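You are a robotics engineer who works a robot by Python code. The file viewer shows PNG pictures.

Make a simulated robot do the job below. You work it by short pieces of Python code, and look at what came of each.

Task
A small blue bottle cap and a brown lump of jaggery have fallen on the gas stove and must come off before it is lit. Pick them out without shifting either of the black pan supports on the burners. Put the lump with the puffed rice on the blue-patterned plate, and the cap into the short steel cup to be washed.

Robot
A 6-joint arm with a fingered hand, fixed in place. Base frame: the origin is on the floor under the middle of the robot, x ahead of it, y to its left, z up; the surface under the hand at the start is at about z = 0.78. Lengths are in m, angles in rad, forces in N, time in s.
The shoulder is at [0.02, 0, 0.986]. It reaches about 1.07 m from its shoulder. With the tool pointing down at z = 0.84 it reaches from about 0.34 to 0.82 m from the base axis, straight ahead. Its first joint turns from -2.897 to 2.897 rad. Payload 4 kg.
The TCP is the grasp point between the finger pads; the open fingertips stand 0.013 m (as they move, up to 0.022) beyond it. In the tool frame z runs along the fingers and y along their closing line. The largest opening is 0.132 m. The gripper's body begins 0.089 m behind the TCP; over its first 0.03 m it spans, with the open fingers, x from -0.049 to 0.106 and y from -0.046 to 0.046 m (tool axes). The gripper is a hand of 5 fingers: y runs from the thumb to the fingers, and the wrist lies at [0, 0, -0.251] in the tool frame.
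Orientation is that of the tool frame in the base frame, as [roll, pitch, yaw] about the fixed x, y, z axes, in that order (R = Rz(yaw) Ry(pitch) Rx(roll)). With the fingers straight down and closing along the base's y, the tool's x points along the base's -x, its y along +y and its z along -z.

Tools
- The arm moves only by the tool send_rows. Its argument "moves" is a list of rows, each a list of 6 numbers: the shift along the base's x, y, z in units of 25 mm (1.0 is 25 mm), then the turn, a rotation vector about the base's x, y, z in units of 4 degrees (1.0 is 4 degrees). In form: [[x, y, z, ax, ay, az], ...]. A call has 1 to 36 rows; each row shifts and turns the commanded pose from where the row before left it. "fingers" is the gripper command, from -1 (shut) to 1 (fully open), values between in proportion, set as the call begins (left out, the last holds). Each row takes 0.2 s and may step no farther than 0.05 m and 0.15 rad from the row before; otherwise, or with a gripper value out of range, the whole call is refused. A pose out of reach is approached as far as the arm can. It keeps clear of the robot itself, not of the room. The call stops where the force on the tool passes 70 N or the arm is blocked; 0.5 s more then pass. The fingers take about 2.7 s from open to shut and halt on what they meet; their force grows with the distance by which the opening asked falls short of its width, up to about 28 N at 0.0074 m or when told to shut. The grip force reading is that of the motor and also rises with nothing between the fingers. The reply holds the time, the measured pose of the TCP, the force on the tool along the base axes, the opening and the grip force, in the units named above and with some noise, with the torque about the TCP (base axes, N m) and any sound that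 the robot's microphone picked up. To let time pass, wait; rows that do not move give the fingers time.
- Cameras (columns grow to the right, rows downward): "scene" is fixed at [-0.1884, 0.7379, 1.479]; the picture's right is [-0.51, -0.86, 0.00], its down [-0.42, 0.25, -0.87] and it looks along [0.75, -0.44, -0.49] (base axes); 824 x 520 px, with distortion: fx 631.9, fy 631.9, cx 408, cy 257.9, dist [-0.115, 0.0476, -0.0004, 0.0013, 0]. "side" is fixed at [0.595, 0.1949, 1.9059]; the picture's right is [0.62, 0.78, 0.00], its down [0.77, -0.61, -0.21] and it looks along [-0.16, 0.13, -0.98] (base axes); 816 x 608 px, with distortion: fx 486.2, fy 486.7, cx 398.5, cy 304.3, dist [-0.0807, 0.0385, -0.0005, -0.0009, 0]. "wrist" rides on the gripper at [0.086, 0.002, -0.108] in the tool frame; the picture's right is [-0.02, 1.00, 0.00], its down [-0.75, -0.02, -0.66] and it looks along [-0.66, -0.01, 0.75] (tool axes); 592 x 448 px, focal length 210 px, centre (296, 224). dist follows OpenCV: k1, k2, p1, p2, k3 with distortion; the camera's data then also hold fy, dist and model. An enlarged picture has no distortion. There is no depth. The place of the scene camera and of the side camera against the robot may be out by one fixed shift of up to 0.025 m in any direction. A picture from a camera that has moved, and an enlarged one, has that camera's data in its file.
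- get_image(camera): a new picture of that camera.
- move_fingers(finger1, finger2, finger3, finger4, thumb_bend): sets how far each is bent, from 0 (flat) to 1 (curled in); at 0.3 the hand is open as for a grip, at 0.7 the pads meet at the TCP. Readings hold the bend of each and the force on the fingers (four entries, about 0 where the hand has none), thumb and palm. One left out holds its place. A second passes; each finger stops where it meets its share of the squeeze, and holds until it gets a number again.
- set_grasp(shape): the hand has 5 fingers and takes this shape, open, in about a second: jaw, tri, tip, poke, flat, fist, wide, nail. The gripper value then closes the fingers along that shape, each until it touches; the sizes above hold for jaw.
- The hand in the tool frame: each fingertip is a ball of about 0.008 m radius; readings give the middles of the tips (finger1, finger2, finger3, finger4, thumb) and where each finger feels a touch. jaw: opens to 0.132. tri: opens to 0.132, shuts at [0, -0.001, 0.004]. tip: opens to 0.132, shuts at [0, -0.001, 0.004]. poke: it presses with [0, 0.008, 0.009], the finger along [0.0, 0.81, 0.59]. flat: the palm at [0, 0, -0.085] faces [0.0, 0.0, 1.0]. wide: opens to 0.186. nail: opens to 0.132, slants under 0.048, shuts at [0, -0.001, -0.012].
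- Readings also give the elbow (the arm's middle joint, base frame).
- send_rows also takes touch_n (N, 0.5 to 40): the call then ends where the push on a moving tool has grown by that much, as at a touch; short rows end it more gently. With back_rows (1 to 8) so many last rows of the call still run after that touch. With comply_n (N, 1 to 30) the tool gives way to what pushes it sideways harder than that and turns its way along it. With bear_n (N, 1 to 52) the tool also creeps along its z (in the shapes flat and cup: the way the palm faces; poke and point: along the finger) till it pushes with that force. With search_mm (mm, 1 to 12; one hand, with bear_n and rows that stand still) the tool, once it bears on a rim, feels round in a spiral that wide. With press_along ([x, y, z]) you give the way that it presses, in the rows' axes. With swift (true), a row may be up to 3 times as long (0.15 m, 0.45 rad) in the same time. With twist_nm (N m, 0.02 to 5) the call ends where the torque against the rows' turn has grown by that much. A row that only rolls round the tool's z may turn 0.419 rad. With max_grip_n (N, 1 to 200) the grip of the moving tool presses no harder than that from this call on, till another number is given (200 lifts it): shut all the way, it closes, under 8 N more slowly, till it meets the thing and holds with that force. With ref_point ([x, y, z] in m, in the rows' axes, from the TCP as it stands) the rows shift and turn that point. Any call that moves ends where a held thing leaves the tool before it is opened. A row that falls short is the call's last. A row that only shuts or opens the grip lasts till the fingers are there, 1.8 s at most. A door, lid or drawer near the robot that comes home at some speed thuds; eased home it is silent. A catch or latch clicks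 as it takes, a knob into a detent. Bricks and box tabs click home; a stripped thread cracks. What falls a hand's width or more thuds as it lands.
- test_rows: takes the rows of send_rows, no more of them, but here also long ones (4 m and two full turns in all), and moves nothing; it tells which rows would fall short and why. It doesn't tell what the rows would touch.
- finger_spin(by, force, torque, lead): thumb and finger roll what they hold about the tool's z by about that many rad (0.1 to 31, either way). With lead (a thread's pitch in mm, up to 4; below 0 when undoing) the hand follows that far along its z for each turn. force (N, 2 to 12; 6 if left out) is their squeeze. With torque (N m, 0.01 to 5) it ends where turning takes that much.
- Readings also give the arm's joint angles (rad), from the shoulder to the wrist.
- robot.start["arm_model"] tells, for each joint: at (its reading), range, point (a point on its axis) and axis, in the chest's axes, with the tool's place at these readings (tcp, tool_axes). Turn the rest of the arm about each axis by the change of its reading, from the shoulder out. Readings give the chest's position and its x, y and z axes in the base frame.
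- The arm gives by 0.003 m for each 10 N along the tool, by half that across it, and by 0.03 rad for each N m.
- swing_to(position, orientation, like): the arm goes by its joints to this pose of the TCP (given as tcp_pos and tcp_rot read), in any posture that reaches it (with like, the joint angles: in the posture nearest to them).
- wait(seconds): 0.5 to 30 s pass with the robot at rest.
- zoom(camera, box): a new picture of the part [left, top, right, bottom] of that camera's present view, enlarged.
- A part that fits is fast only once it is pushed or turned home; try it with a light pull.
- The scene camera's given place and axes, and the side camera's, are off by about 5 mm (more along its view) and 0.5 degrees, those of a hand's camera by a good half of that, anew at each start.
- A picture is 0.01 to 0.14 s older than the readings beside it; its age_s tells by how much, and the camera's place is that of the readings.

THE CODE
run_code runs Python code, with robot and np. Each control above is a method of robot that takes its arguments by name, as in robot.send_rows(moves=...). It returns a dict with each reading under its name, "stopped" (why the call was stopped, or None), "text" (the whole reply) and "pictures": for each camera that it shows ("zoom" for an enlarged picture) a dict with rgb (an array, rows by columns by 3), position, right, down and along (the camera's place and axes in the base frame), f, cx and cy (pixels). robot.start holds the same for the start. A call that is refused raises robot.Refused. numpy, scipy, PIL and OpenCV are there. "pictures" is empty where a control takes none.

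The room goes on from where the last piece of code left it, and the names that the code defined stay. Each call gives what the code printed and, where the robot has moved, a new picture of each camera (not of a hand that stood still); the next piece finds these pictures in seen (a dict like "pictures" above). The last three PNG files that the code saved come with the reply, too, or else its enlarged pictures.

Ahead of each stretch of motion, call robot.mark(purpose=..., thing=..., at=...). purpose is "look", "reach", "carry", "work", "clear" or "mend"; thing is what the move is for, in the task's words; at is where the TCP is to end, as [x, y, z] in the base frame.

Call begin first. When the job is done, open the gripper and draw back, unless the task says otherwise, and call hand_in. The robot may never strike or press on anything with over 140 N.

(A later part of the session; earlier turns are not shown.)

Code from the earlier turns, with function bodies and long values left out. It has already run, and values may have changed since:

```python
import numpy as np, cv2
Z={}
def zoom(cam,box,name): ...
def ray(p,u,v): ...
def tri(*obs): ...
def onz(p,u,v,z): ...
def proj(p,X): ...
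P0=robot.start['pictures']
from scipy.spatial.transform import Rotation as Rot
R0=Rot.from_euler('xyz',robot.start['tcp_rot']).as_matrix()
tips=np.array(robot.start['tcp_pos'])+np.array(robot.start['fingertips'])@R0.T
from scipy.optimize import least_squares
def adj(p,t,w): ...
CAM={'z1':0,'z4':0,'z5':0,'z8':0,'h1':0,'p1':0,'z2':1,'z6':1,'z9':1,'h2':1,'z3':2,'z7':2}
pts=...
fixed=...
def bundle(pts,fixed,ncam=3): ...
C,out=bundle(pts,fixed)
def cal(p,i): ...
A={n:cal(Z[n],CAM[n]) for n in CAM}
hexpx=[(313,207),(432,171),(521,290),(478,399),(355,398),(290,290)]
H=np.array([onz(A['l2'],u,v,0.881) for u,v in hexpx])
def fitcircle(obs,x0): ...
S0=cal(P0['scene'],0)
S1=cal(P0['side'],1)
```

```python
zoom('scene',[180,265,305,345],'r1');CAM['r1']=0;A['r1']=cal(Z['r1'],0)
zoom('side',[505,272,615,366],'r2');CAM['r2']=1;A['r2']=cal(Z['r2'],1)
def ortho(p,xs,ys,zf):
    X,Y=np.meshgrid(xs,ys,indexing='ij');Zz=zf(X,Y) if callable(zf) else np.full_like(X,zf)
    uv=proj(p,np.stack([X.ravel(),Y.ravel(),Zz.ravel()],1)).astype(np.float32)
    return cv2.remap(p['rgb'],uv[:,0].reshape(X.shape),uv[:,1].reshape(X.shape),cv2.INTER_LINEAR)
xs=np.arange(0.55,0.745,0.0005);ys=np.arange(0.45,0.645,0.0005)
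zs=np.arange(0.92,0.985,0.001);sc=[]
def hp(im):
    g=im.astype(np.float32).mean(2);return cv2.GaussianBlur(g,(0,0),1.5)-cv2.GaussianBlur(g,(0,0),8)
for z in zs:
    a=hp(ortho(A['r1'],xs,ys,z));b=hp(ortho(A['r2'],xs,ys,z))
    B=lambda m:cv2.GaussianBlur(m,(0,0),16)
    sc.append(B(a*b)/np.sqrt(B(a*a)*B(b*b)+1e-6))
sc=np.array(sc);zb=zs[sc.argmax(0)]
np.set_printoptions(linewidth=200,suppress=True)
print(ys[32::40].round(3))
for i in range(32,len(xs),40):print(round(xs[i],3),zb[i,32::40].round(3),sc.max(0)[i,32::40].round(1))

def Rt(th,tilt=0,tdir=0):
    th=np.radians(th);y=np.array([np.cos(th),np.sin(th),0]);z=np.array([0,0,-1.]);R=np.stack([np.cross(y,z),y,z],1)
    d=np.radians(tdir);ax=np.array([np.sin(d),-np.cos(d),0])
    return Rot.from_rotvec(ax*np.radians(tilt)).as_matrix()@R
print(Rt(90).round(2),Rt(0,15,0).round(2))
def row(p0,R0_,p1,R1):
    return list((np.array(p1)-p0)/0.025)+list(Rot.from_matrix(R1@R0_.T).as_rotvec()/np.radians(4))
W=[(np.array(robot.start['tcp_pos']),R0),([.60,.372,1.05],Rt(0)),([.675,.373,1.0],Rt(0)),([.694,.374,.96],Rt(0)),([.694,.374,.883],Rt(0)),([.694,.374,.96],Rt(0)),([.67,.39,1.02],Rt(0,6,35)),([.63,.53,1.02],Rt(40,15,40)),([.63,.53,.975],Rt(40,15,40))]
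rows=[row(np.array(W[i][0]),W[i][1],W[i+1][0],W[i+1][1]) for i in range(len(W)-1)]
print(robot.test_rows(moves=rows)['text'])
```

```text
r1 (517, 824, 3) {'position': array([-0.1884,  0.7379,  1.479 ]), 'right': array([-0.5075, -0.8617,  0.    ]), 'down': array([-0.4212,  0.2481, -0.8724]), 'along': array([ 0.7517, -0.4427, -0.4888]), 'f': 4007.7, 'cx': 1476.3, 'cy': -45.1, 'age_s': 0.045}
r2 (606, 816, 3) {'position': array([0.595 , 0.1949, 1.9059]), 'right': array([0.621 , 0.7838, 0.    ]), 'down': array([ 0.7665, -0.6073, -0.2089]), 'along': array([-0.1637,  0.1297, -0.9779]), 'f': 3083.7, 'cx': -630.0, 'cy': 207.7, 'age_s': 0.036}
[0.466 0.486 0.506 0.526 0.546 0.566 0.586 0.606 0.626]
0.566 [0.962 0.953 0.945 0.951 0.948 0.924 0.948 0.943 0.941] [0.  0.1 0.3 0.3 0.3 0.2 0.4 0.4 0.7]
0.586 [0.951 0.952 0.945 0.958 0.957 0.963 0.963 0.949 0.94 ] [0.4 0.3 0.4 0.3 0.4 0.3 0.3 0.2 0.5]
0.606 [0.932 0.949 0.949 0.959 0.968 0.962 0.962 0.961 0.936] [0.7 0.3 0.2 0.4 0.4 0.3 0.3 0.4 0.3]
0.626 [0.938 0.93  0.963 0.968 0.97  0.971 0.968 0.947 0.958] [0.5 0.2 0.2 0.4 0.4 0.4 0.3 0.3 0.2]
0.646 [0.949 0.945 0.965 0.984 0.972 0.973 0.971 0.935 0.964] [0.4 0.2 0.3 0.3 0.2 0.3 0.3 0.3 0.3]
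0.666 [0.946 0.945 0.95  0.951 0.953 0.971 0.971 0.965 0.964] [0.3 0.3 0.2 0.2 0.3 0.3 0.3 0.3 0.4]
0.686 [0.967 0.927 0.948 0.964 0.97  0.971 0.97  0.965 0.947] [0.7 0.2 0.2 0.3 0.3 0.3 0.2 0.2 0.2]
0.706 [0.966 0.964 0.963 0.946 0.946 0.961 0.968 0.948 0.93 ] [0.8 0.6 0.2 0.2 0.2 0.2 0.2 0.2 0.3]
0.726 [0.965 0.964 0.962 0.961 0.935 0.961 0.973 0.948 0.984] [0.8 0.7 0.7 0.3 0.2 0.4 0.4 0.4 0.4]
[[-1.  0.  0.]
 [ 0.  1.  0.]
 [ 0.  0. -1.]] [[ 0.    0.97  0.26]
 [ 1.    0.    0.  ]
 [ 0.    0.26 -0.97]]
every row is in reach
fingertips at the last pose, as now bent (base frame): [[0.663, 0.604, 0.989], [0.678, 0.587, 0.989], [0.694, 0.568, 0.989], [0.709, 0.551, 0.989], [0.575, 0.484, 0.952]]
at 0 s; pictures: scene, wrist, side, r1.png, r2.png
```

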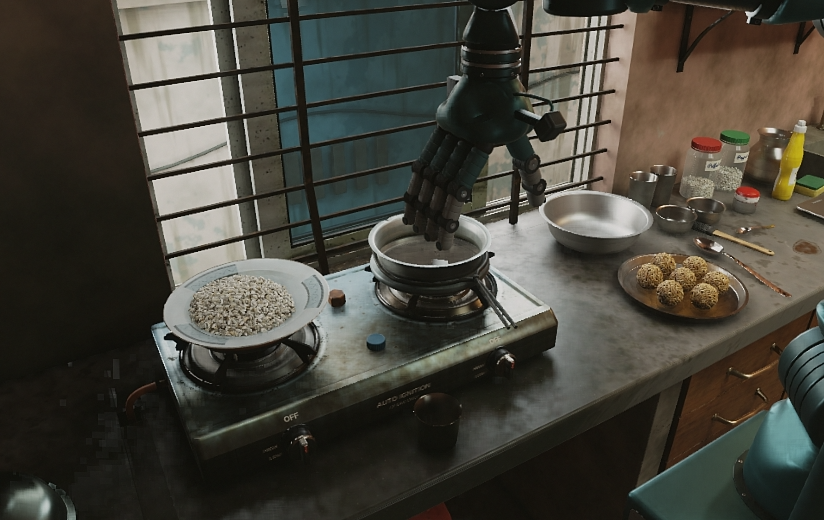

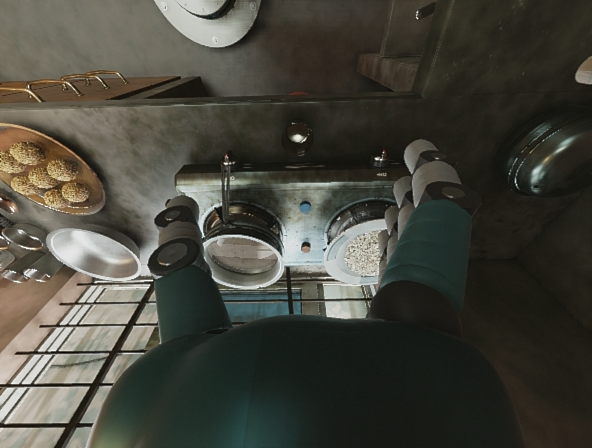

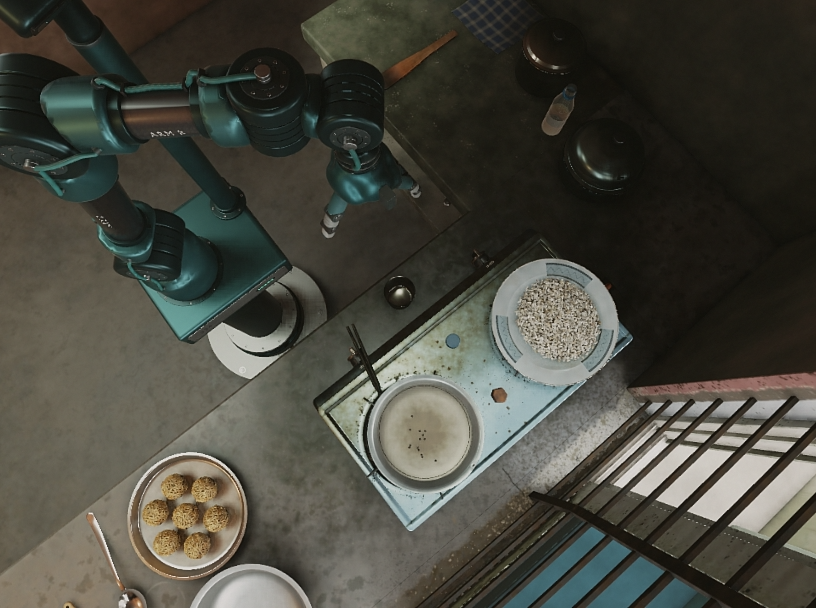

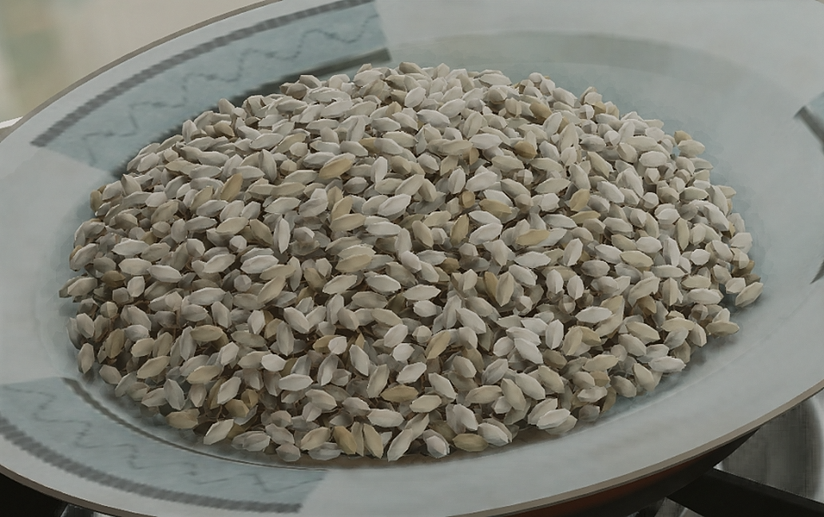

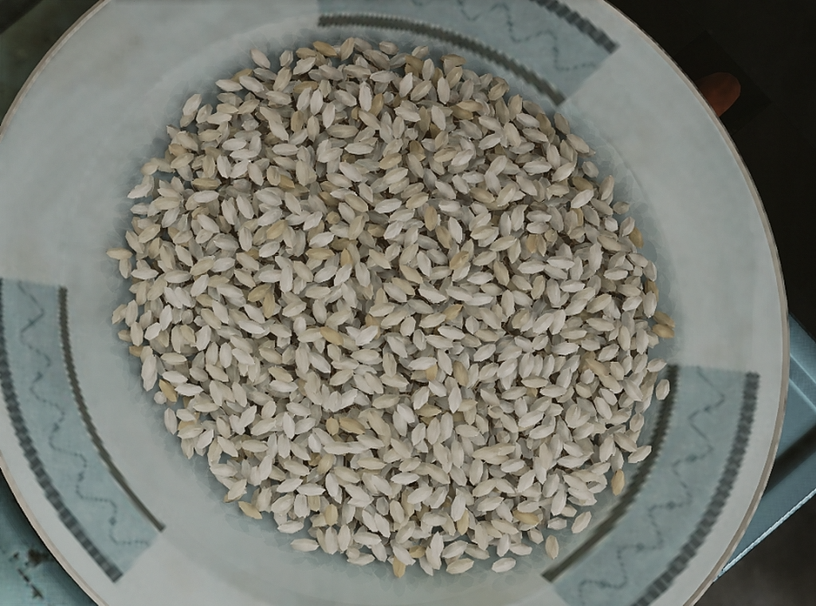

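```python
from scipy.interpolate import PchipInterpolator, CubicSpline
from scipy.spatial.transform import RotationSpline
cmd={'p':np.array(robot.start['tcp_pos'],float),'R':Rt(90)}
def show(r):
    print(r['text'])
def pose(r): return np.array(r['tcp_pos']),Rot.from_euler('xyz',r['tcp_rot']).as_matrix()
def plan(wps,vmax=0.04,wmax=0.13,nmin=2,p0=None,R0_=None,ease=True):
    P=np.array([cmd['p'] if p0 is None else p0]+[w[0] for w in wps],float)
    Rs=[cmd['R'] if R0_ is None else R0_]+[w[1] for w in wps]
    d=[max(np.linalg.norm(P[i+1]-P[i])/vmax,Rot.from_matrix(Rs[i+1]@Rs[i].T).magnitude()/wmax,1e-3) for i in range(len(P)-1)]
    s=np.r_[0,np.cumsum(d)]
    fp=PchipInterpolator(s,P)
    rv=np.array([Rot.from_matrix(R@Rs[0].T).as_rotvec() for R in Rs]);fr=PchipInterpolator(s,rv)
    n=max(nmin,int(np.ceil(s[-1]))+(2 if ease else 0))
    while True:
        w=np.ones(n)
        if ease and n>=5: w[0]=0.4;w[1]=0.8;w[-1]=0.3;w[-2]=0.65
        t=np.r_[0,np.cumsum(w)]/w.sum()*s[-1]
        Q=fp(t);RR=[Rot.from_rotvec(v).as_matrix()@Rs[0] for v in fr(t)]
        rows=[row(Q[i],RR[i],Q[i+1],RR[i+1]) for i in range(n)]
        a=np.array(rows)
        if np.linalg.norm(a[:,:3],axis=1).max()*0.025<0.049 and np.linalg.norm(a[:,3:],axis=1).max()*np.radians(4)<0.148:break
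        n+=1
    return [[float(x) for x in r] for r in rows],Q,RR
def go(wps,vmax=0.04,wmax=0.13,nmin=2,ease=True,**kw):
    rows,Q,RR=plan(wps,vmax,wmax,nmin,ease=ease)
    r=robot.send_rows(moves=rows,**kw)
    if r['stopped']: cmd['p'],cmd['R']=pose(r)
    else: cmd['p'],cmd['R']=Q[-1],RR[-1]
    print(len(rows),'rows; cmd',cmd['p'].round(4));show(r);return r
robot.mark(purpose='reach',thing='brown lump of jaggery',at=[0.694,0.374,0.885])
r=robot.set_grasp(shape='tri');show(r)
```

```text
t: 0.9
tcp_pos: [0.3066, 0.3538, 1.1981]
tcp_rot: [3.14, 0.0, 3.14]
contact_force: [0.1, 0.8, 0.3]
moment: [-0.01, -0.01, -0.01]
finger_gap: 0.1319
gripper_force: 0.0
shape: tri
bend: [0.02, 0.3, 0.3, 0.02, 0.27]
finger forces: [0.0, 0.0, 0.1, 0.0, 0.1, 0.0]
fingertips: [[0.0343, 0.1006, -0.0113], [0.0122, 0.0735, 0.0052], [-0.0126, 0.0742, 0.005], [-0.0349, 0.1013, -0.0115], [0.0004, -0.0757, 0.0032]]
joint angles: [-0.89, 0.126, 0.0, 1.51, 0.0, 1.506, -0.681]
elbow: [0.0809, 0.0766, 1.4308]
chest position: [0.0001, 0.0001, 0.9862]
chest axes: [[1.0, 0.0, 0.0], [0.0, 1.0, 0.0], [0.0, 0.0, 1.0]]
at 1 s; pictures: scene, wrist, side
```

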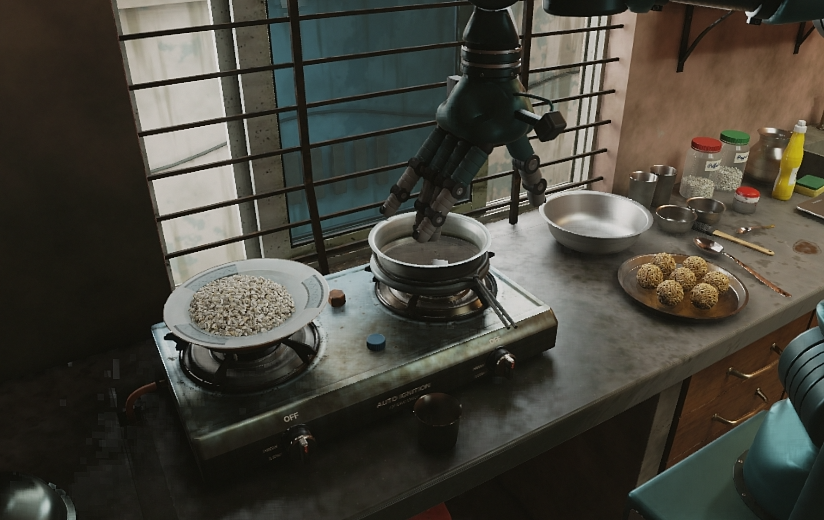

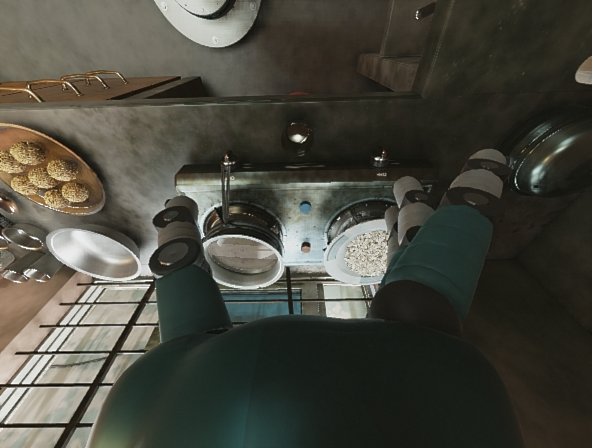

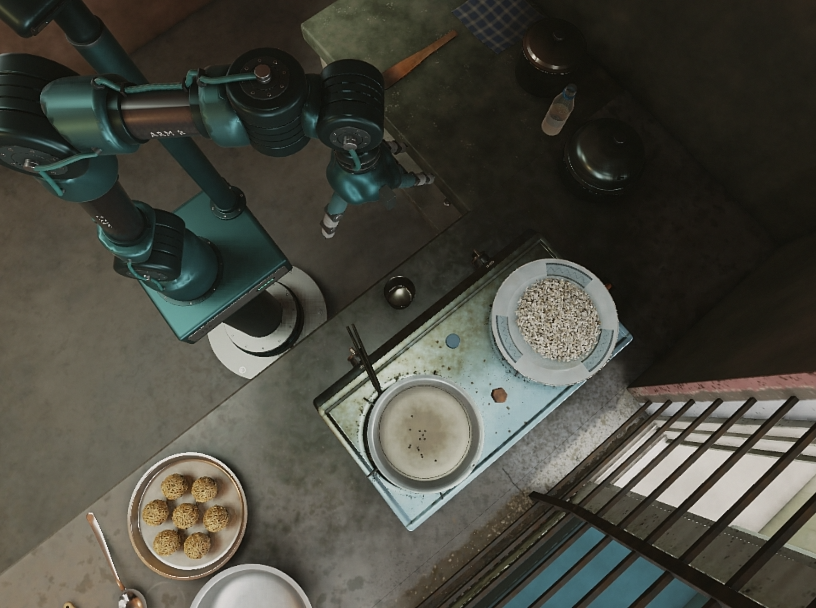

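```python
wps=[([.56,.367,1.09],Rt(18)),([.655,.372,1.035],Rt(0)),([.685,.373,1.0],Rt(0))]
rows,Q,RR=plan(wps)
print(robot.test_rows(moves=rows)['text'])
r=go(wps,fingers=-0.12)
```

```text
every row is in reach
fingertips at the last pose, as now bent (base frame): [[0.786, 0.409, 1.011], [0.759, 0.386, 0.995], [0.759, 0.362, 0.995], [0.786, 0.339, 1.011], [0.609, 0.374, 0.997]]
16 rows; cmd [0.685 0.373 1.   ]
t: 4.7
tcp_pos: [0.6842, 0.374, 0.9997]
tcp_rot: [-3.138, -0.006, 1.571]
contact_force: [0.6, -0.4, -0.9]
moment: [0.01, -0.03, -0.03]
finger_gap: 0.0572
gripper_force: 0.1
shape: tri
bend: [0.01, 0.53, 0.53, 0.01, 0.53]
finger forces: [0.1, 0.0, 0.1, 0.0, 0.0, 0.1]
fingertips: [[0.0353, 0.1029, -0.0127], [0.0119, 0.0375, 0.005], [-0.0129, 0.0373, 0.0047], [-0.0357, 0.1034, -0.0131], [-0.0003, -0.0394, 0.0029]]
joint angles: [-0.52, 1.019, 0.0, 0.494, 0.086, 1.628, 0.435]
elbow: [0.3726, 0.2028, 1.1903]
joints allow a turn about the tool's z of: [2.618, -3.665]
chest position: [0.0001, 0.0001, 0.9862]
chest axes: [[1.0, 0.0, 0.0], [0.0, 1.0, 0.0], [0.0, 0.0, 1.0]]
at 5 s; pictures: scene, wrist, side
```

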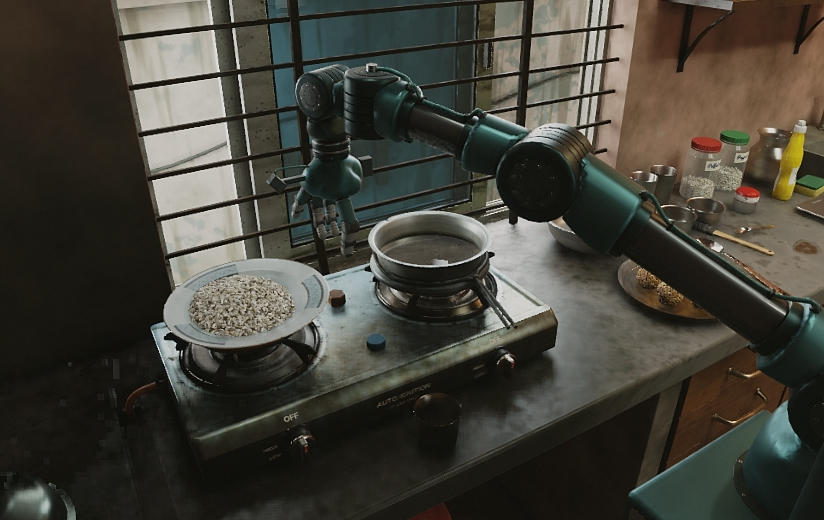

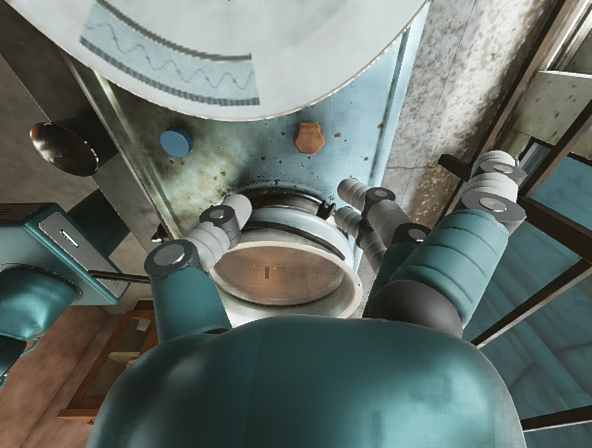

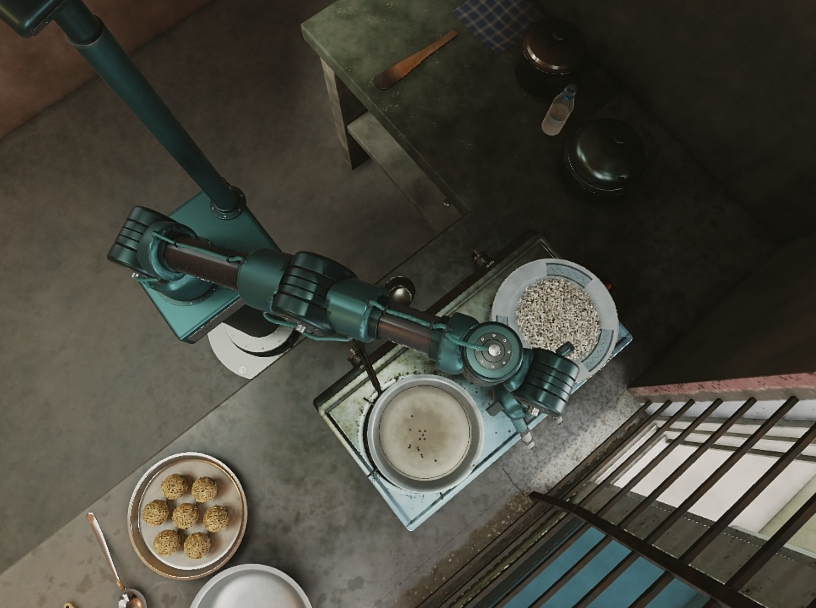

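```python
W1=seen['wrist'];rh=r
print({a:b for a,b in W1.items() if a!='rgb'})
zoom('wrist',[255,95,365,180],'w1')
zoom('scene',[255,130,395,270],'h3')
zoom('wrist',[20,90,260,220],'w2')
```

```text
{'position': array([0.6868, 0.4577, 1.1083]), 'right': array([ 0.9998, -0.0202,  0.0012]), 'down': array([-0.016 , -0.7561,  0.6543]), 'along': array([-0.0123, -0.6542, -0.7562]), 'f': 210.3, 'cx': 296.0, 'cy': 224.0, 'age_s': 0.037}
w1 (448, 592, 3) {'position': array([0.6868, 0.4577, 1.1083]), 'right': array([ 0.9998, -0.0202,  0.0012]), 'down': array([-0.016 , -0.7561,  0.6543]), 'along': array([-0.0123, -0.6542, -0.7562]), 'f': 1108.4, 'cx': 222.2, 'cy': 679.9, 'age_s': 0.037}
h3 (517, 824, 3) {'position': array([-0.1884,  0.7379,  1.479 ]), 'right': array([-0.5075, -0.8617,  0.    ]), 'down': array([-0.4212,  0.2481, -0.8724]), 'along': array([ 0.7517, -0.4427, -0.4888]), 'f': 2309.0, 'cx': 718.7, 'cy': 472.7, 'age_s': 0.047}
w2 (448, 592, 3) {'position': array([0.6868, 0.4577, 1.1083]), 'right': array([ 0.9998, -0.0202,  0.0012]), 'down': array([-0.016 , -0.7561,  0.6543]), 'along': array([-0.0123, -0.6542, -0.7562]), 'f': 518.8, 'cx': 680.8, 'cy': 394.2, 'age_s': 0.037}
at 5 s; pictures: w1.png, h3.png, w2.png
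```

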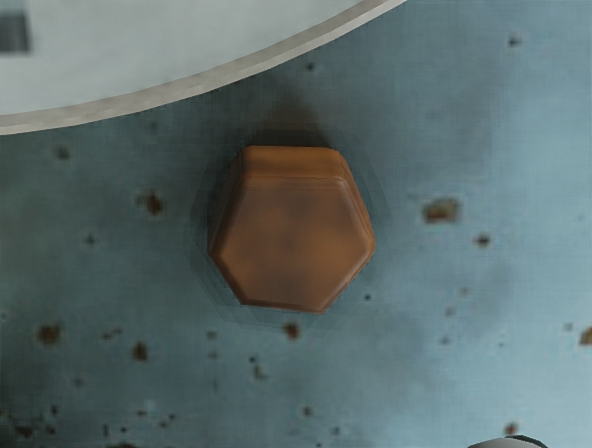

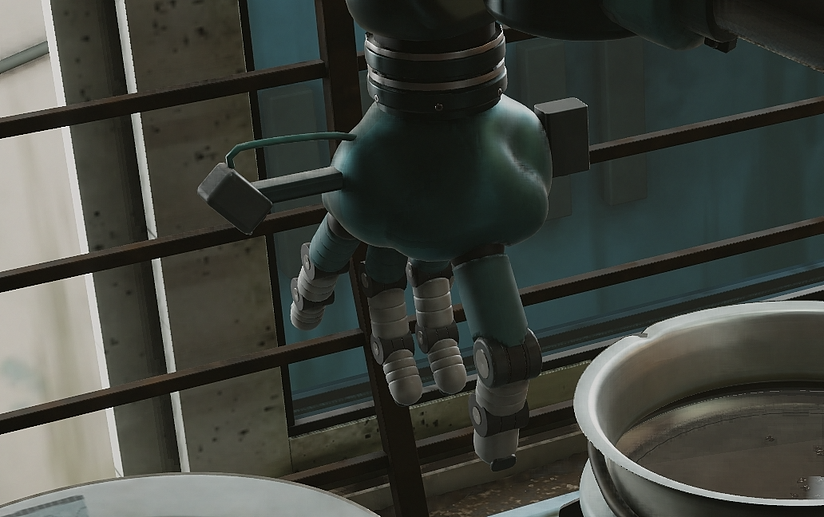

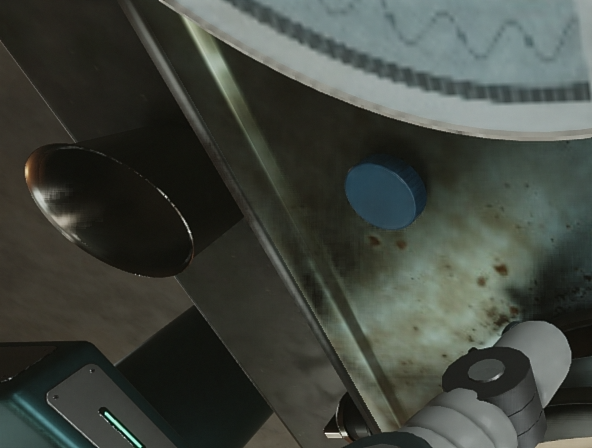

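```python
CAM.update({'w1':2,'w2':2,'h3':0})
def adj2(p,i,c):
    if i<2: return adj(p,c[:3],c[3:])
    M=np.stack([p['right'],p['down'],p['along']],1)
    return adj(p,M@c[:3],M@c[3:])
def bundle2(pts,fixed):
    names=list(pts)
    X0=np.concatenate([np.zeros(18)]+[tri(*[(Z[n],u,v) for n,u,v in pts[k]])[0] for k in names])
    cam=lambda x,n:adj2(Z[n],CAM[n],x[6*CAM[n]:6*CAM[n]+6])
    def res(x):
        r=[]
        for i in range(3):
            r+=list(x[6*i:6*i+3]/(0.015 if i<2 else 0.002))+list(x[6*i+3:6*i+6]/(0.006 if i<2 else 0.004))
        for j,k in enumerate(names):
            X=x[18+3*j:21+3*j]
            for n,u,v in pts[k]: r+=list((proj(cam(x,n),X)[0]-[u,v])/2)
        for X,n,u,v in fixed: r+=list((proj(cam(x,n),X)[0]-[u,v])/4)
        return np.array(r)
    s=least_squares(res,X0)
    print('cost',s.cost);print(s.x[:18].reshape(-1,6).round(4))
    out={k:s.x[18+3*j:21+3*j] for j,k in enumerate(names)}
    for k in names: print(k,out[k].round(4),[ (proj(cam(s.x,n),out[k])[0]-[u,v]).round(1).tolist() for n,u,v in pts[k]])
    for X,n,u,v in fixed: print(n,(proj(cam(s.x,n),X)[0]-[u,v]).round(1))
    return s.x[:18].reshape(-1,6),out
p,R=pose(rh);tips1=p+np.array(rh['fingertips'])@R.T
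fixed2=fixed+[(tips1[0],'h3',306,316),(tips1[1],'h3',406,389),(tips1[2],'h3',450,378),(tips1[4],'h3',495,446)]
pts['lump']=[('z1',314,187),('l2',400,291),('z3',279,323),('w1',290,243)]
pts['cap']=pts['cap'][:3]+[('w2',381,197)]
pts['s2']=pts['s2'][:3]+[('w1',50,334)]
pts['s3']=pts['s3'][:3]+[('w2',501,269)]
pts['s6']=[('l2',257,121),('w1',153,204),('l1',491,444)]
pts['s7']=[('l2',529,482),('w1',441,211)]
pts['s8']=[('l2',242,420),('w1',291,331),('l1',599,264)]
pts['s9']=[('l2',53,240),('w1',140,352),('l1',753,386)]
C2,out=bundle2(pts,fixed2)
def cal2(n): return adj2(Z[n],CAM[n],C2[CAM[n]])
for px in [(243,180),(343,180),(375,243),(322,312),(243,304),(208,251)]: print(onz(cal2('w1'),*px,out['lump'][2]-0.002).round(4))
# hand parts: camera's lowest corner, box on the far side
o,d=ray(cal2('h3'),248,236);t=(p[0]-o[0])/d[0];print('cam low',o+t*d-p)
o,d=ray(cal2('h3'),589,168);t=(p[0]-0.01-o[0])/d[0];print('box low',o+t*d-p)
o,d=ray(cal2('h3'),548,205);t=(p[0]-0.02-o[0])/d[0];print('palm side',o+t*d-p)
o,d=ray(cal2('h3'),325,205);t=(p[0]+0.02-o[0])/d[0];print('palm side',o+t*d-p)
```

```text
cost 12.775934671719376
[[-0.0161  0.0061  0.014   0.003  -0.0057  0.0085]
 [-0.0071  0.0044  0.0117 -0.0062  0.0014 -0.0036]
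 [ 0.0001  0.0021 -0.0023 -0.0032 -0.0004  0.0008]]
cap [0.5493 0.3735 0.8754] [[-0.2, 0.6], [-0.3, 0.9], [0.3, 0.8], [-0.8, 0.1]]
lump [0.6995 0.3752 0.8809] [[-0.5, 2.0], [0.5, -0.7], [-0.1, 0.0], [0.7, 1.7]]
cup [0.3853 0.3562 0.8438] [[-0.3, 0.1], [-0.3, -0.1], [-0.1, 0.2]]
s1 [0.6243 0.4012 0.8623] [[-0.3, -0.4], [-0.5, 0.4], [0.9, -0.7]]
s2 [0.6445 0.3491 0.8623] [[0.5, -0.1], [0.7, 0.5], [0.2, -0.3], [-0.3, -0.1]]
s3 [0.5896 0.3301 0.8621] [[-0.3, 0.0], [0.1, 0.3], [-0.6, -0.1], [-0.5, -0.1]]
pl1 [0.5672 0.4615 0.9567] [[-1.6, -0.9], [-1.4, 0.5], [0.1, -1.2]]
pl2 [0.6629 0.4291 0.9556] [[0.4, 1.2], [0.1, -0.3], [-0.2, 2.2]]
pl3 [0.635  0.6673 0.9529] [[0.7, 0.2], [0.8, -0.3]]
pl4 [0.5499 0.6138 0.9553] [[-0.0, -0.0], [-0.0, 0.0]]
pl5 [0.7393 0.6282 0.9536] [[1.0, 0.3], [1.0, -0.4]]
pl6 [0.7687 0.5332 0.9542] [[-1.2, -0.3], [-1.1, 0.4]]
s6 [0.6706 0.378  0.8619] [[-0.2, 0.0], [0.2, -1.1], [0.5, -0.3]]
s7 [0.7332 0.375  0.8621] [[-0.1, -0.1], [0.2, 0.0]]
s8 [0.7011 0.3486 0.8622] [[-0.7, -0.0], [0.4, -0.6], [-0.3, -0.3]]
s9 [0.6652 0.3441 0.8622] [[0.6, 0.3], [-0.7, 0.0], [0.3, 0.1]]
h1 [1.9 1.1]
h1 [ 4.5 -0.9]
h1 [-0.6  0.6]
h2 [ 0.5 -3.6]
h2 [2.6 1.1]
h3 [-2.8 -1.2]
h3 [-3.1 -1. ]
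h3 [ 0.7 -2. ]
h3 [-0.2 -2.4]
[0.6899 0.3874 0.8789]
[0.7098 0.387  0.8789]
[0.7171 0.3744 0.8789]
[0.7067 0.3599 0.8789]
[0.6897 0.3621 0.8789]
[0.6825 0.3735 0.8789]
cam low [0.         0.09083562 0.10448912]
box low [-0.01       -0.06735848  0.10678468]
palm side [-0.02       -0.04135378  0.09784766]
palm side [0.02       0.04821209 0.10257753]
at 5 s; pictures: none, as the robot has not moved
```

```python
robot.mark(purpose='reach',thing='brown lump of jaggery',at=[0.697,0.374,0.879])
wps=[([.6972,.3733,0.955],Rt(0)),([.6975,.3733,0.879],Rt(0))]
rows,Q,RR=plan(wps,vmax=0.02)
print(robot.test_rows(moves=rows)['text'])
r=go(wps,vmax=0.02)
zoom('wrist',[200,140,400,290],'w3')
zoom('scene',[255,190,395,330],'h4')
```

```text
every row is in reach
fingertips at the last pose, as now bent (base frame): [[0.801, 0.409, 0.892], [0.735, 0.386, 0.874], [0.735, 0.362, 0.874], [0.801, 0.339, 0.892], [0.659, 0.374, 0.876]]
9 rows; cmd [0.6975 0.3733 0.879 ]
t: 6.9
tcp_pos: [0.6979, 0.3744, 0.8777]
tcp_rot: [3.141, -0.001, 1.571]
contact_force: [-0.4, 0.3, 0.0]
moment: [0.02, 0.02, 0.02]
finger_gap: 0.0572
gripper_force: 0.0
shape: tri
bend: [0.01, 0.53, 0.53, 0.01, 0.53]
finger forces: [0.1, 0.0, 0.0, 0.0, 0.0, 0.0]
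fingertips: [[0.0353, 0.1029, -0.0127], [0.0119, 0.0375, 0.005], [-0.0129, 0.0373, 0.0047], [-0.0357, 0.1034, -0.0131], [-0.0003, -0.0394, 0.0029]]
joint angles: [-0.504, 1.065, 0.0, 0.735, -0.007, 1.344, 0.51]
elbow: [0.3821, 0.2018, 1.1702]
joints allow a turn about the tool's z of: [2.443, -3.491]
chest position: [0.0001, 0.0001, 0.9862]
chest axes: [[1.0, 0.0, 0.0], [0.0, 1.0, 0.0], [0.0, 0.0, 1.0]]
w3 (448, 592, 3) {'position': array([0.6981, 0.4593, 0.9852]), 'right': array([ 0.9998, -0.0206, -0.0025]), 'down': array([-0.014 , -0.7539,  0.6568]), 'along': array([-0.0154, -0.6567, -0.7541]), 'f': 622.5, 'cx': 284.2, 'cy': 250.6, 'age_s': 0.023}
h4 (517, 824, 3) {'position': array([-0.1884,  0.7379,  1.479 ]), 'right': array([-0.5075, -0.8617,  0.    ]), 'down': array([-0.4212,  0.2481, -0.8724]), 'along': array([ 0.7517, -0.4427, -0.4888]), 'f': 2314.6, 'cx': 718.5, 'cy': 250.9, 'age_s': 0.033}
at 7 s; pictures: scene, wrist, side, w3.png, h4.png
```

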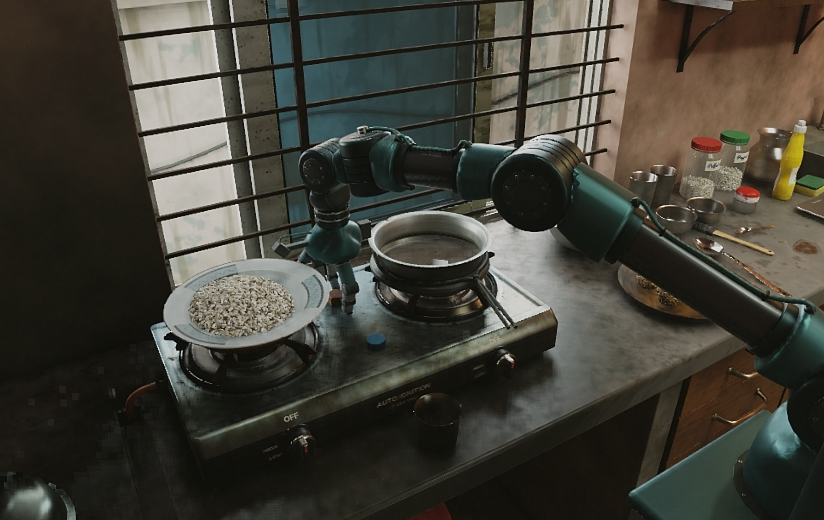

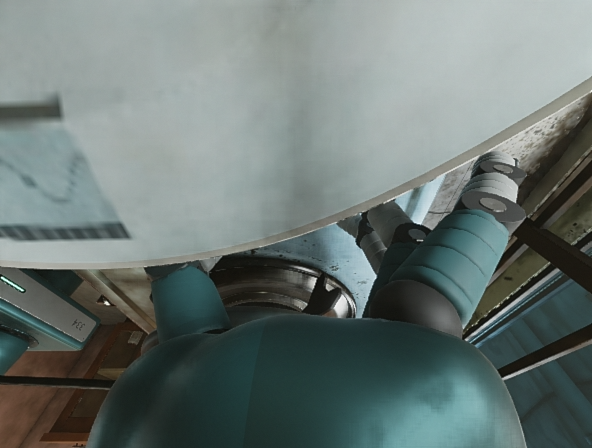

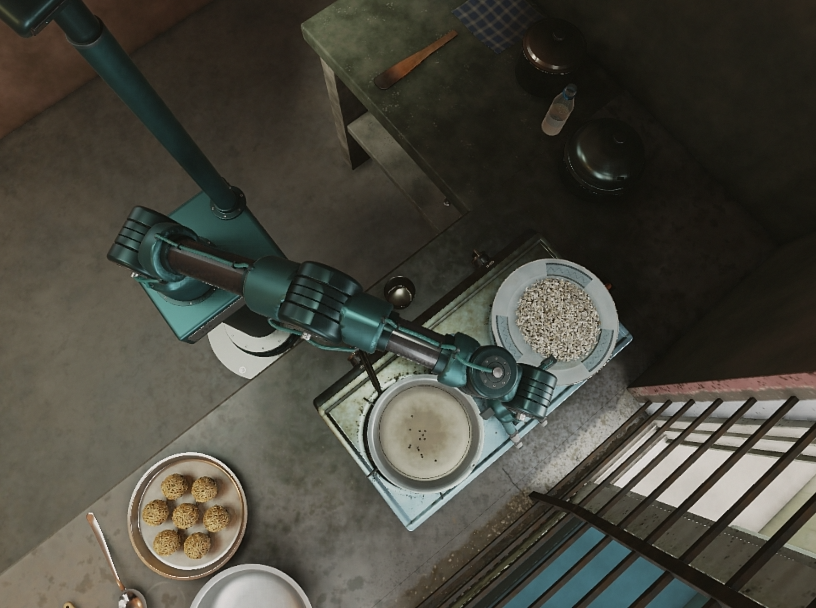

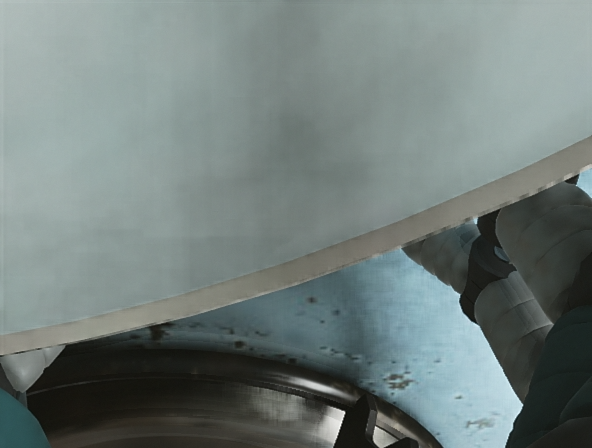

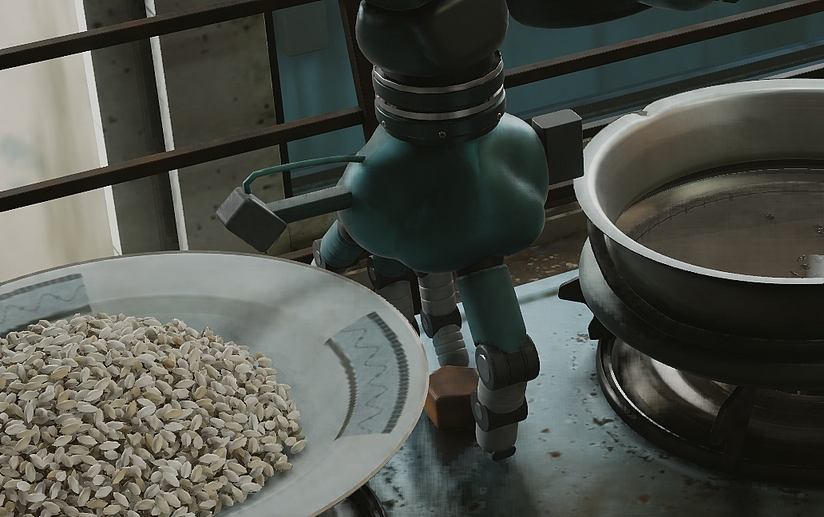

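```python
r=robot.send_rows(moves=[[0,0,0,0,0,0]],fingers=-1,max_grip_n=8);show(r)
zoom('scene',[305,265,375,325],'h5')
```

```text
t: 8.8
tcp_pos: [0.6979, 0.3745, 0.8781]
tcp_rot: [3.141, -0.001, 1.571]
contact_force: [-0.6, 0.4, 0.3]
mean force: [0.07, 0.15, -0.01]
moment: [0.02, 0.02, 0.01]
finger_gap: 0.0246
gripper_force: 5.7
shape: tri
bend: [0.04, 0.62, 0.64, 0.04, 0.62]
finger forces: [0.1, 3.6, 2.2, 0.0, 6.0, 0.0]
fingertips: [[0.0349, 0.1007, -0.0098], [0.0123, 0.0202, 0.0063], [-0.0118, 0.0187, 0.0046], [-0.035, 0.0999, -0.0103], [0.0002, -0.0241, 0.0026]]
touch: [-, [0.0088, 0.015, 0.0056], [-0.0084, 0.0135, 0.0046], -, [-0.0006, -0.0162, 0.0027]]
joint angles: [-0.504, 1.065, 0.0, 0.735, -0.005, 1.344, 0.51]
elbow: [0.3821, 0.2018, 1.1702]
joints allow a turn about the tool's z of: [2.443, -3.491]
chest position: [0.0001, 0.0001, 0.9862]
chest axes: [[1.0, 0.0, 0.0], [0.0, 1.0, 0.0], [0.0, 0.0, 1.0]]
h5 (517, 824, 3) {'position': array([-0.1884,  0.7379,  1.479 ]), 'right': array([-0.5075, -0.8617,  0.    ]), 'down': array([-0.4212,  0.2481, -0.8724]), 'along': array([ 0.7517, -0.4427, -0.4888]), 'f': 5416.4, 'cx': 997.2, 'cy': -60.9, 'age_s': 0.024}
at 9 s; pictures: scene, wrist, side, h5.png
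```

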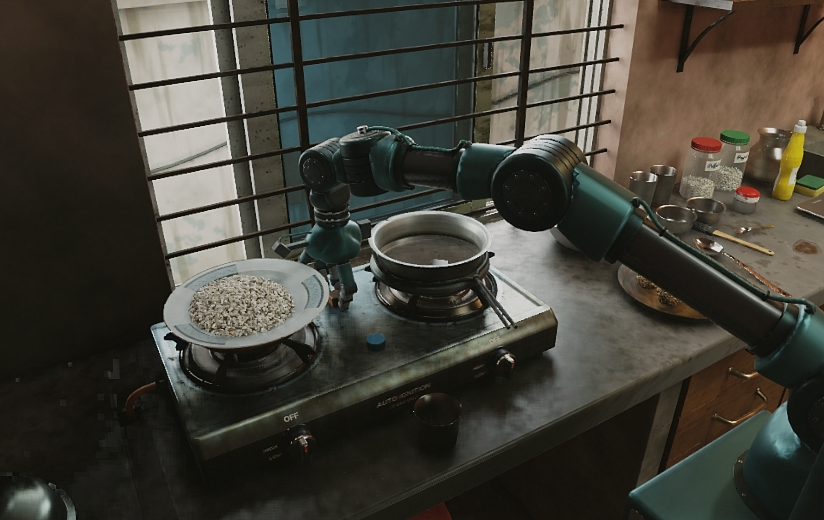

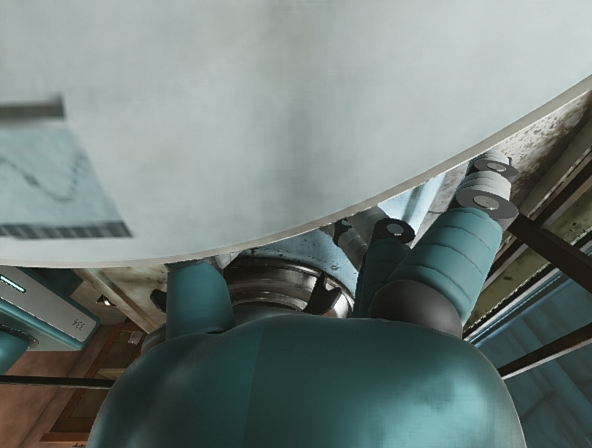

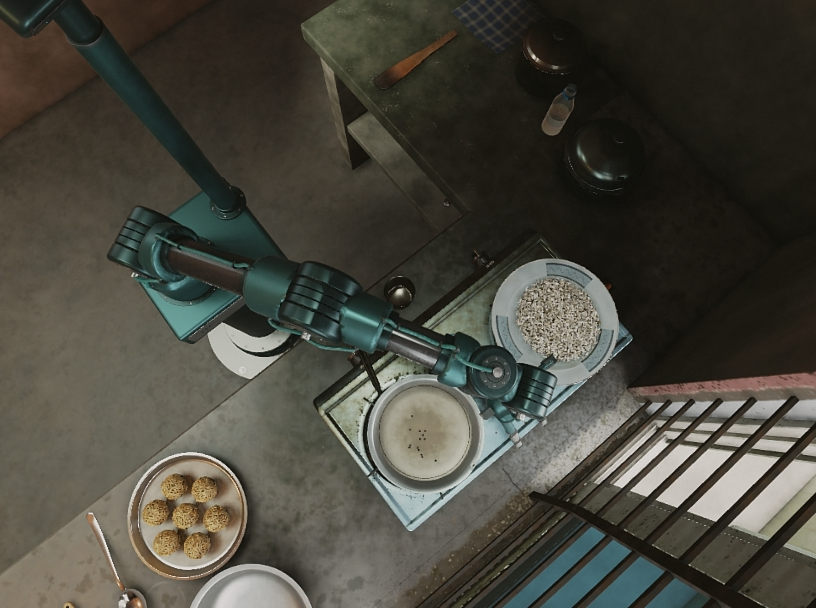

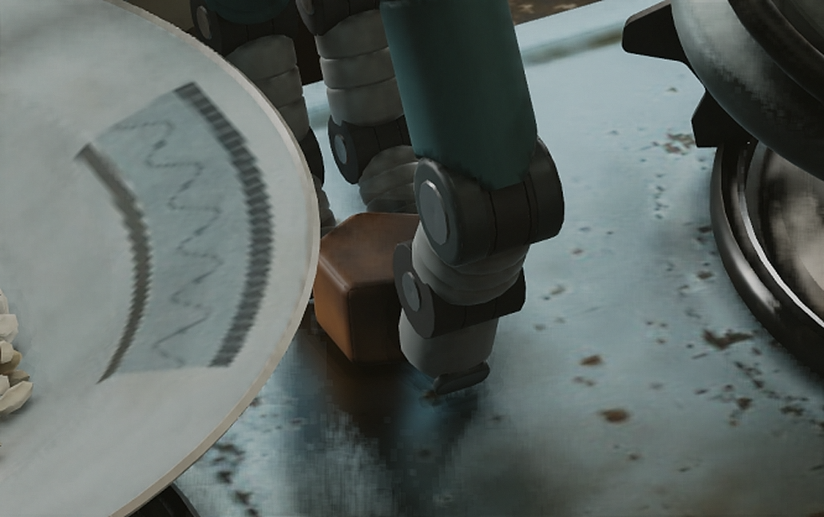

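```python
robot.mark(purpose='carry',thing='brown lump of jaggery to the puffed rice on the blue-patterned plate',at=[0.632,0.531,0.985])
wps=[([.6972,.3735,0.955],Rt(0)),([.689,.383,1.005],Rt(3,3,35)),([.662,.455,1.028],Rt(32,11,38)),([.632,.531,1.008],Rt(60,14,41))]
rows,Q,RR=plan(wps,vmax=0.028,wmax=0.12)
t=robot.test_rows(moves=rows)['text'];print(t)
print(Q.round(3))
print([round(float(np.linalg.norm(q-0.251*R[:,2]-[.02,0,.986])),3) for q,R in zip(Q,RR)])
if t.startswith('every row'):
    r=go(wps,vmax=0.028,wmax=0.12)
    zoom('scene',[170,200,330,340],'h6')
    zoom('wrist',[200,130,400,280],'w4')
```

```text
every row is in reach
fingertips at the last pose, as now bent (base frame): [[0.648, 0.633, 1.038], [0.633, 0.556, 1.006], [0.652, 0.542, 1.008], [0.708, 0.597, 1.043], [0.621, 0.512, 0.999]]
[[0.697 0.373 0.879]
 [0.697 0.373 0.889]
 [0.697 0.373 0.91 ]
 [0.697 0.373 0.936]
 [0.697 0.374 0.962]
 [0.693 0.378 0.991]
 [0.688 0.385 1.007]
 [0.683 0.396 1.015]
 [0.677 0.411 1.021]
 [0.671 0.429 1.025]
 [0.665 0.447 1.028]
 [0.659 0.463 1.028]
 [0.652 0.48  1.026]
 [0.646 0.497 1.022]
 [0.639 0.514 1.016]
 [0.634 0.526 1.011]
 [0.632 0.531 1.008]]
[0.787, 0.789, 0.793, 0.799, 0.805, 0.807, 0.803, 0.8, 0.797, 0.795, 0.794, 0.793, 0.793, 0.793, 0.794, 0.795, 0.795]
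16 rows; cmd [0.632 0.531 1.008]
t: 12.4
tcp_pos: [0.633, 0.5307, 1.008]
tcp_rot: [2.912, 0.078, 2.605]
contact_force: [-0.6, 0.5, -1.0]
moment: [0.0, 0.03, -0.01]
finger_gap: 0.0246
gripper_force: 8.3
shape: tri
bend: [0.27, 0.62, 0.64, 0.27, 0.62]
finger forces: [0.0, 5.1, 3.3, 0.0, 8.2, 0.0]
fingertips: [[0.0352, 0.0785, 0.0036], [0.0118, 0.0206, 0.0065], [-0.0118, 0.0187, 0.0046], [-0.0349, 0.077, 0.004], [0.0002, -0.0241, 0.0026]]
touch: [-, [0.0085, 0.0152, 0.0045], [-0.0075, 0.0131, 0.0052], -, [-0.0013, -0.0151, 0.003]]
joint angles: [-0.714, 0.946, 0.0, 0.648, 0.0, 1.306, -0.33]
elbow: [0.3159, 0.2609, 1.2182]
joints allow a turn about the tool's z of: [4.014, -1.92]
chest position: [0.0001, 0.0001, 0.9862]
chest axes: [[1.0, 0.0, 0.0], [0.0, 1.0, 0.0], [0.0, 0.0, 1.0]]
h6 (517, 824, 3) {'position': array([-0.1884,  0.7379,  1.479 ]), 'right': array([-0.5075, -0.8617,  0.    ]), 'down': array([-0.4212,  0.2481, -0.8724]), 'along': array([ 0.7517, -0.4427, -0.4888]), 'f': 2292.2, 'cx': 994.0, 'cy': 213.5, 'age_s': 0.038}
w4 (448, 592, 3) {'position': array([0.5402, 0.5591, 1.1054]), 'right': array([0.4995, 0.8352, 0.23  ]), 'down': array([ 0.5175, -0.5007,  0.6939]), 'along': array([ 0.6947, -0.2276, -0.6824]), 'f': 622.5, 'cx': 284.2, 'cy': 280.2, 'age_s': 0.028}
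at 12 s; pictures: scene, wrist, side, h6.png, w4.png
```

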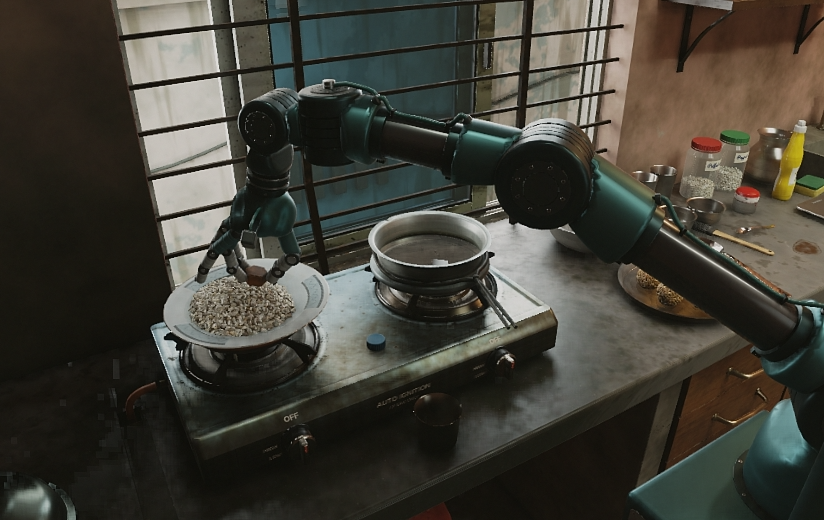

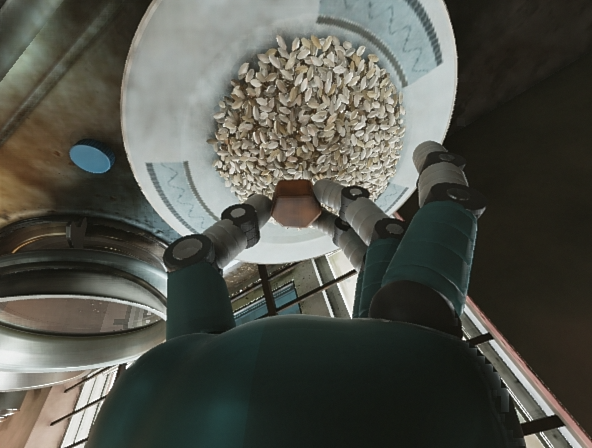

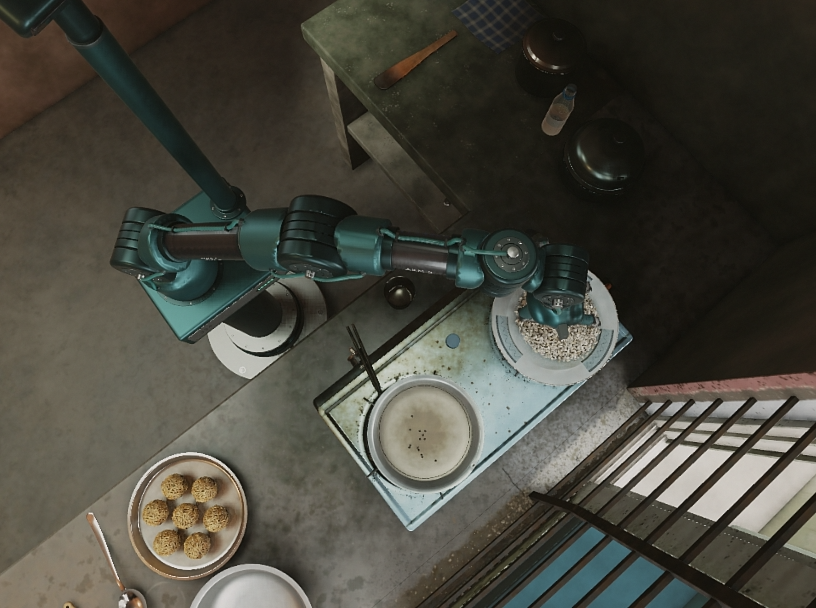

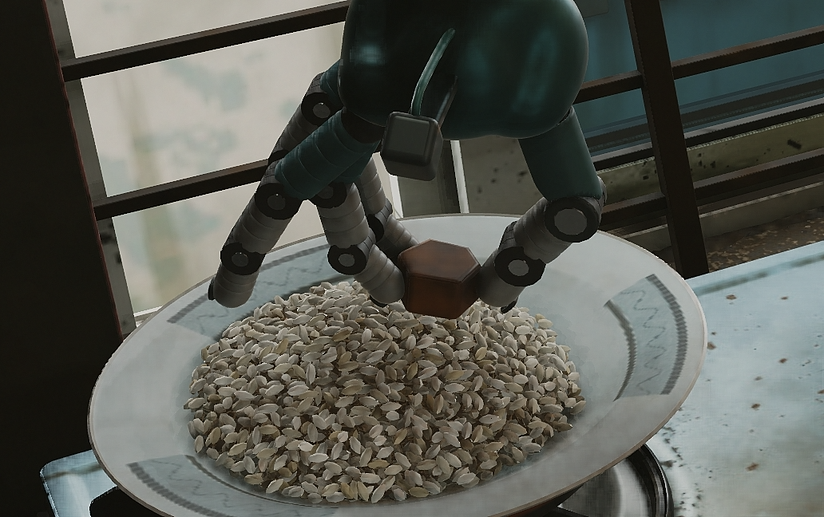

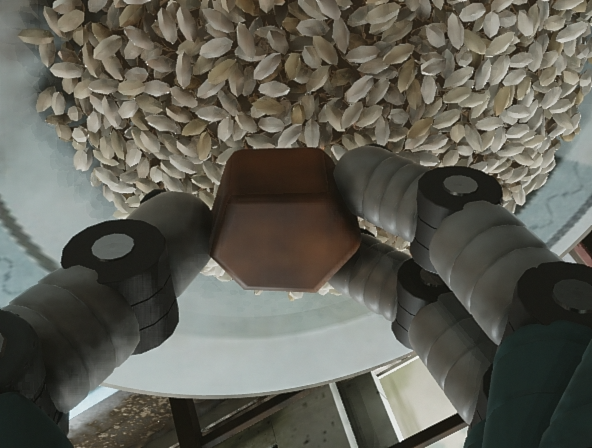

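```python
dz=[0.004]*3+[0.002]*19
d=np.array([0.12,0.10,-1.0])
rows=[list(map(float,d*z/0.025))+[0,0,0] for z in dz]
print(robot.test_rows(moves=rows)['text'])
r=robot.send_rows(moves=rows,touch_n=1.8);show(r)
cmd['p']=pose(r)[0]
zoom('scene',[190,240,320,340],'h7')
zoom('wrist',[200,130,400,280],'w5')
```

```text
every row is in reach
fingertips at the last pose, as now bent (base frame): [[0.646, 0.621, 0.969], [0.638, 0.561, 0.956], [0.658, 0.547, 0.958], [0.706, 0.586, 0.974], [0.627, 0.517, 0.949]]
t: 17.2
tcp_pos: [0.6372, 0.5359, 0.9565]
tcp_rot: [2.908, 0.078, 2.614]
contact_force: [0.5, 0.5, 0.3]
moment: [-0.03, 0.0, -0.01]
finger_gap: 0.0246
gripper_force: 7.9
shape: tri
bend: [0.27, 0.62, 0.64, 0.27, 0.62]
finger forces: [0.0, 5.2, 3.3, 0.0, 8.3, 0.1]
fingertips: [[0.0352, 0.0785, 0.0036], [0.0118, 0.0206, 0.0065], [-0.0118, 0.0187, 0.0046], [-0.0349, 0.077, 0.004], [0.0002, -0.0241, 0.0026]]
touch: [-, [0.0083, 0.0147, 0.0054], [-0.0073, 0.0133, 0.0047], -, [-0.0014, -0.016, 0.0035]]
joint angles: [-0.714, 0.972, 0.0, 0.731, -0.007, 1.194, -0.33]
elbow: [0.3203, 0.2608, 1.2087]
joints allow a turn about the tool's z of: [3.316, -2.618]
chest position: [0.0001, 0.0001, 0.9862]
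chest axes: [[1.0, 0.0, 0.0], [0.0, 1.0, 0.0], [0.0, 0.0, 1.0]]
h7 (517, 824, 3) {'position': array([-0.1884,  0.7379,  1.479 ]), 'right': array([-0.5075, -0.8617,  0.    ]), 'down': array([-0.4212,  0.2481, -0.8724]), 'along': array([ 0.7517, -0.4427, -0.4888]), 'f': 3218.4, 'cx': 1201.2, 'cy': 92.1, 'age_s': 0.038}
w5 (448, 592, 3) {'position': array([0.5446, 0.5644, 1.0559]), 'right': array([0.4932, 0.8388, 0.2305]), 'down': array([ 0.5225, -0.4974,  0.6925]), 'along': array([ 0.6956, -0.2212, -0.6836]), 'f': 622.5, 'cx': 284.2, 'cy': 280.2, 'age_s': 0.031}
at 19 s; pictures: scene, wrist, side, h7.png, w5.png
```

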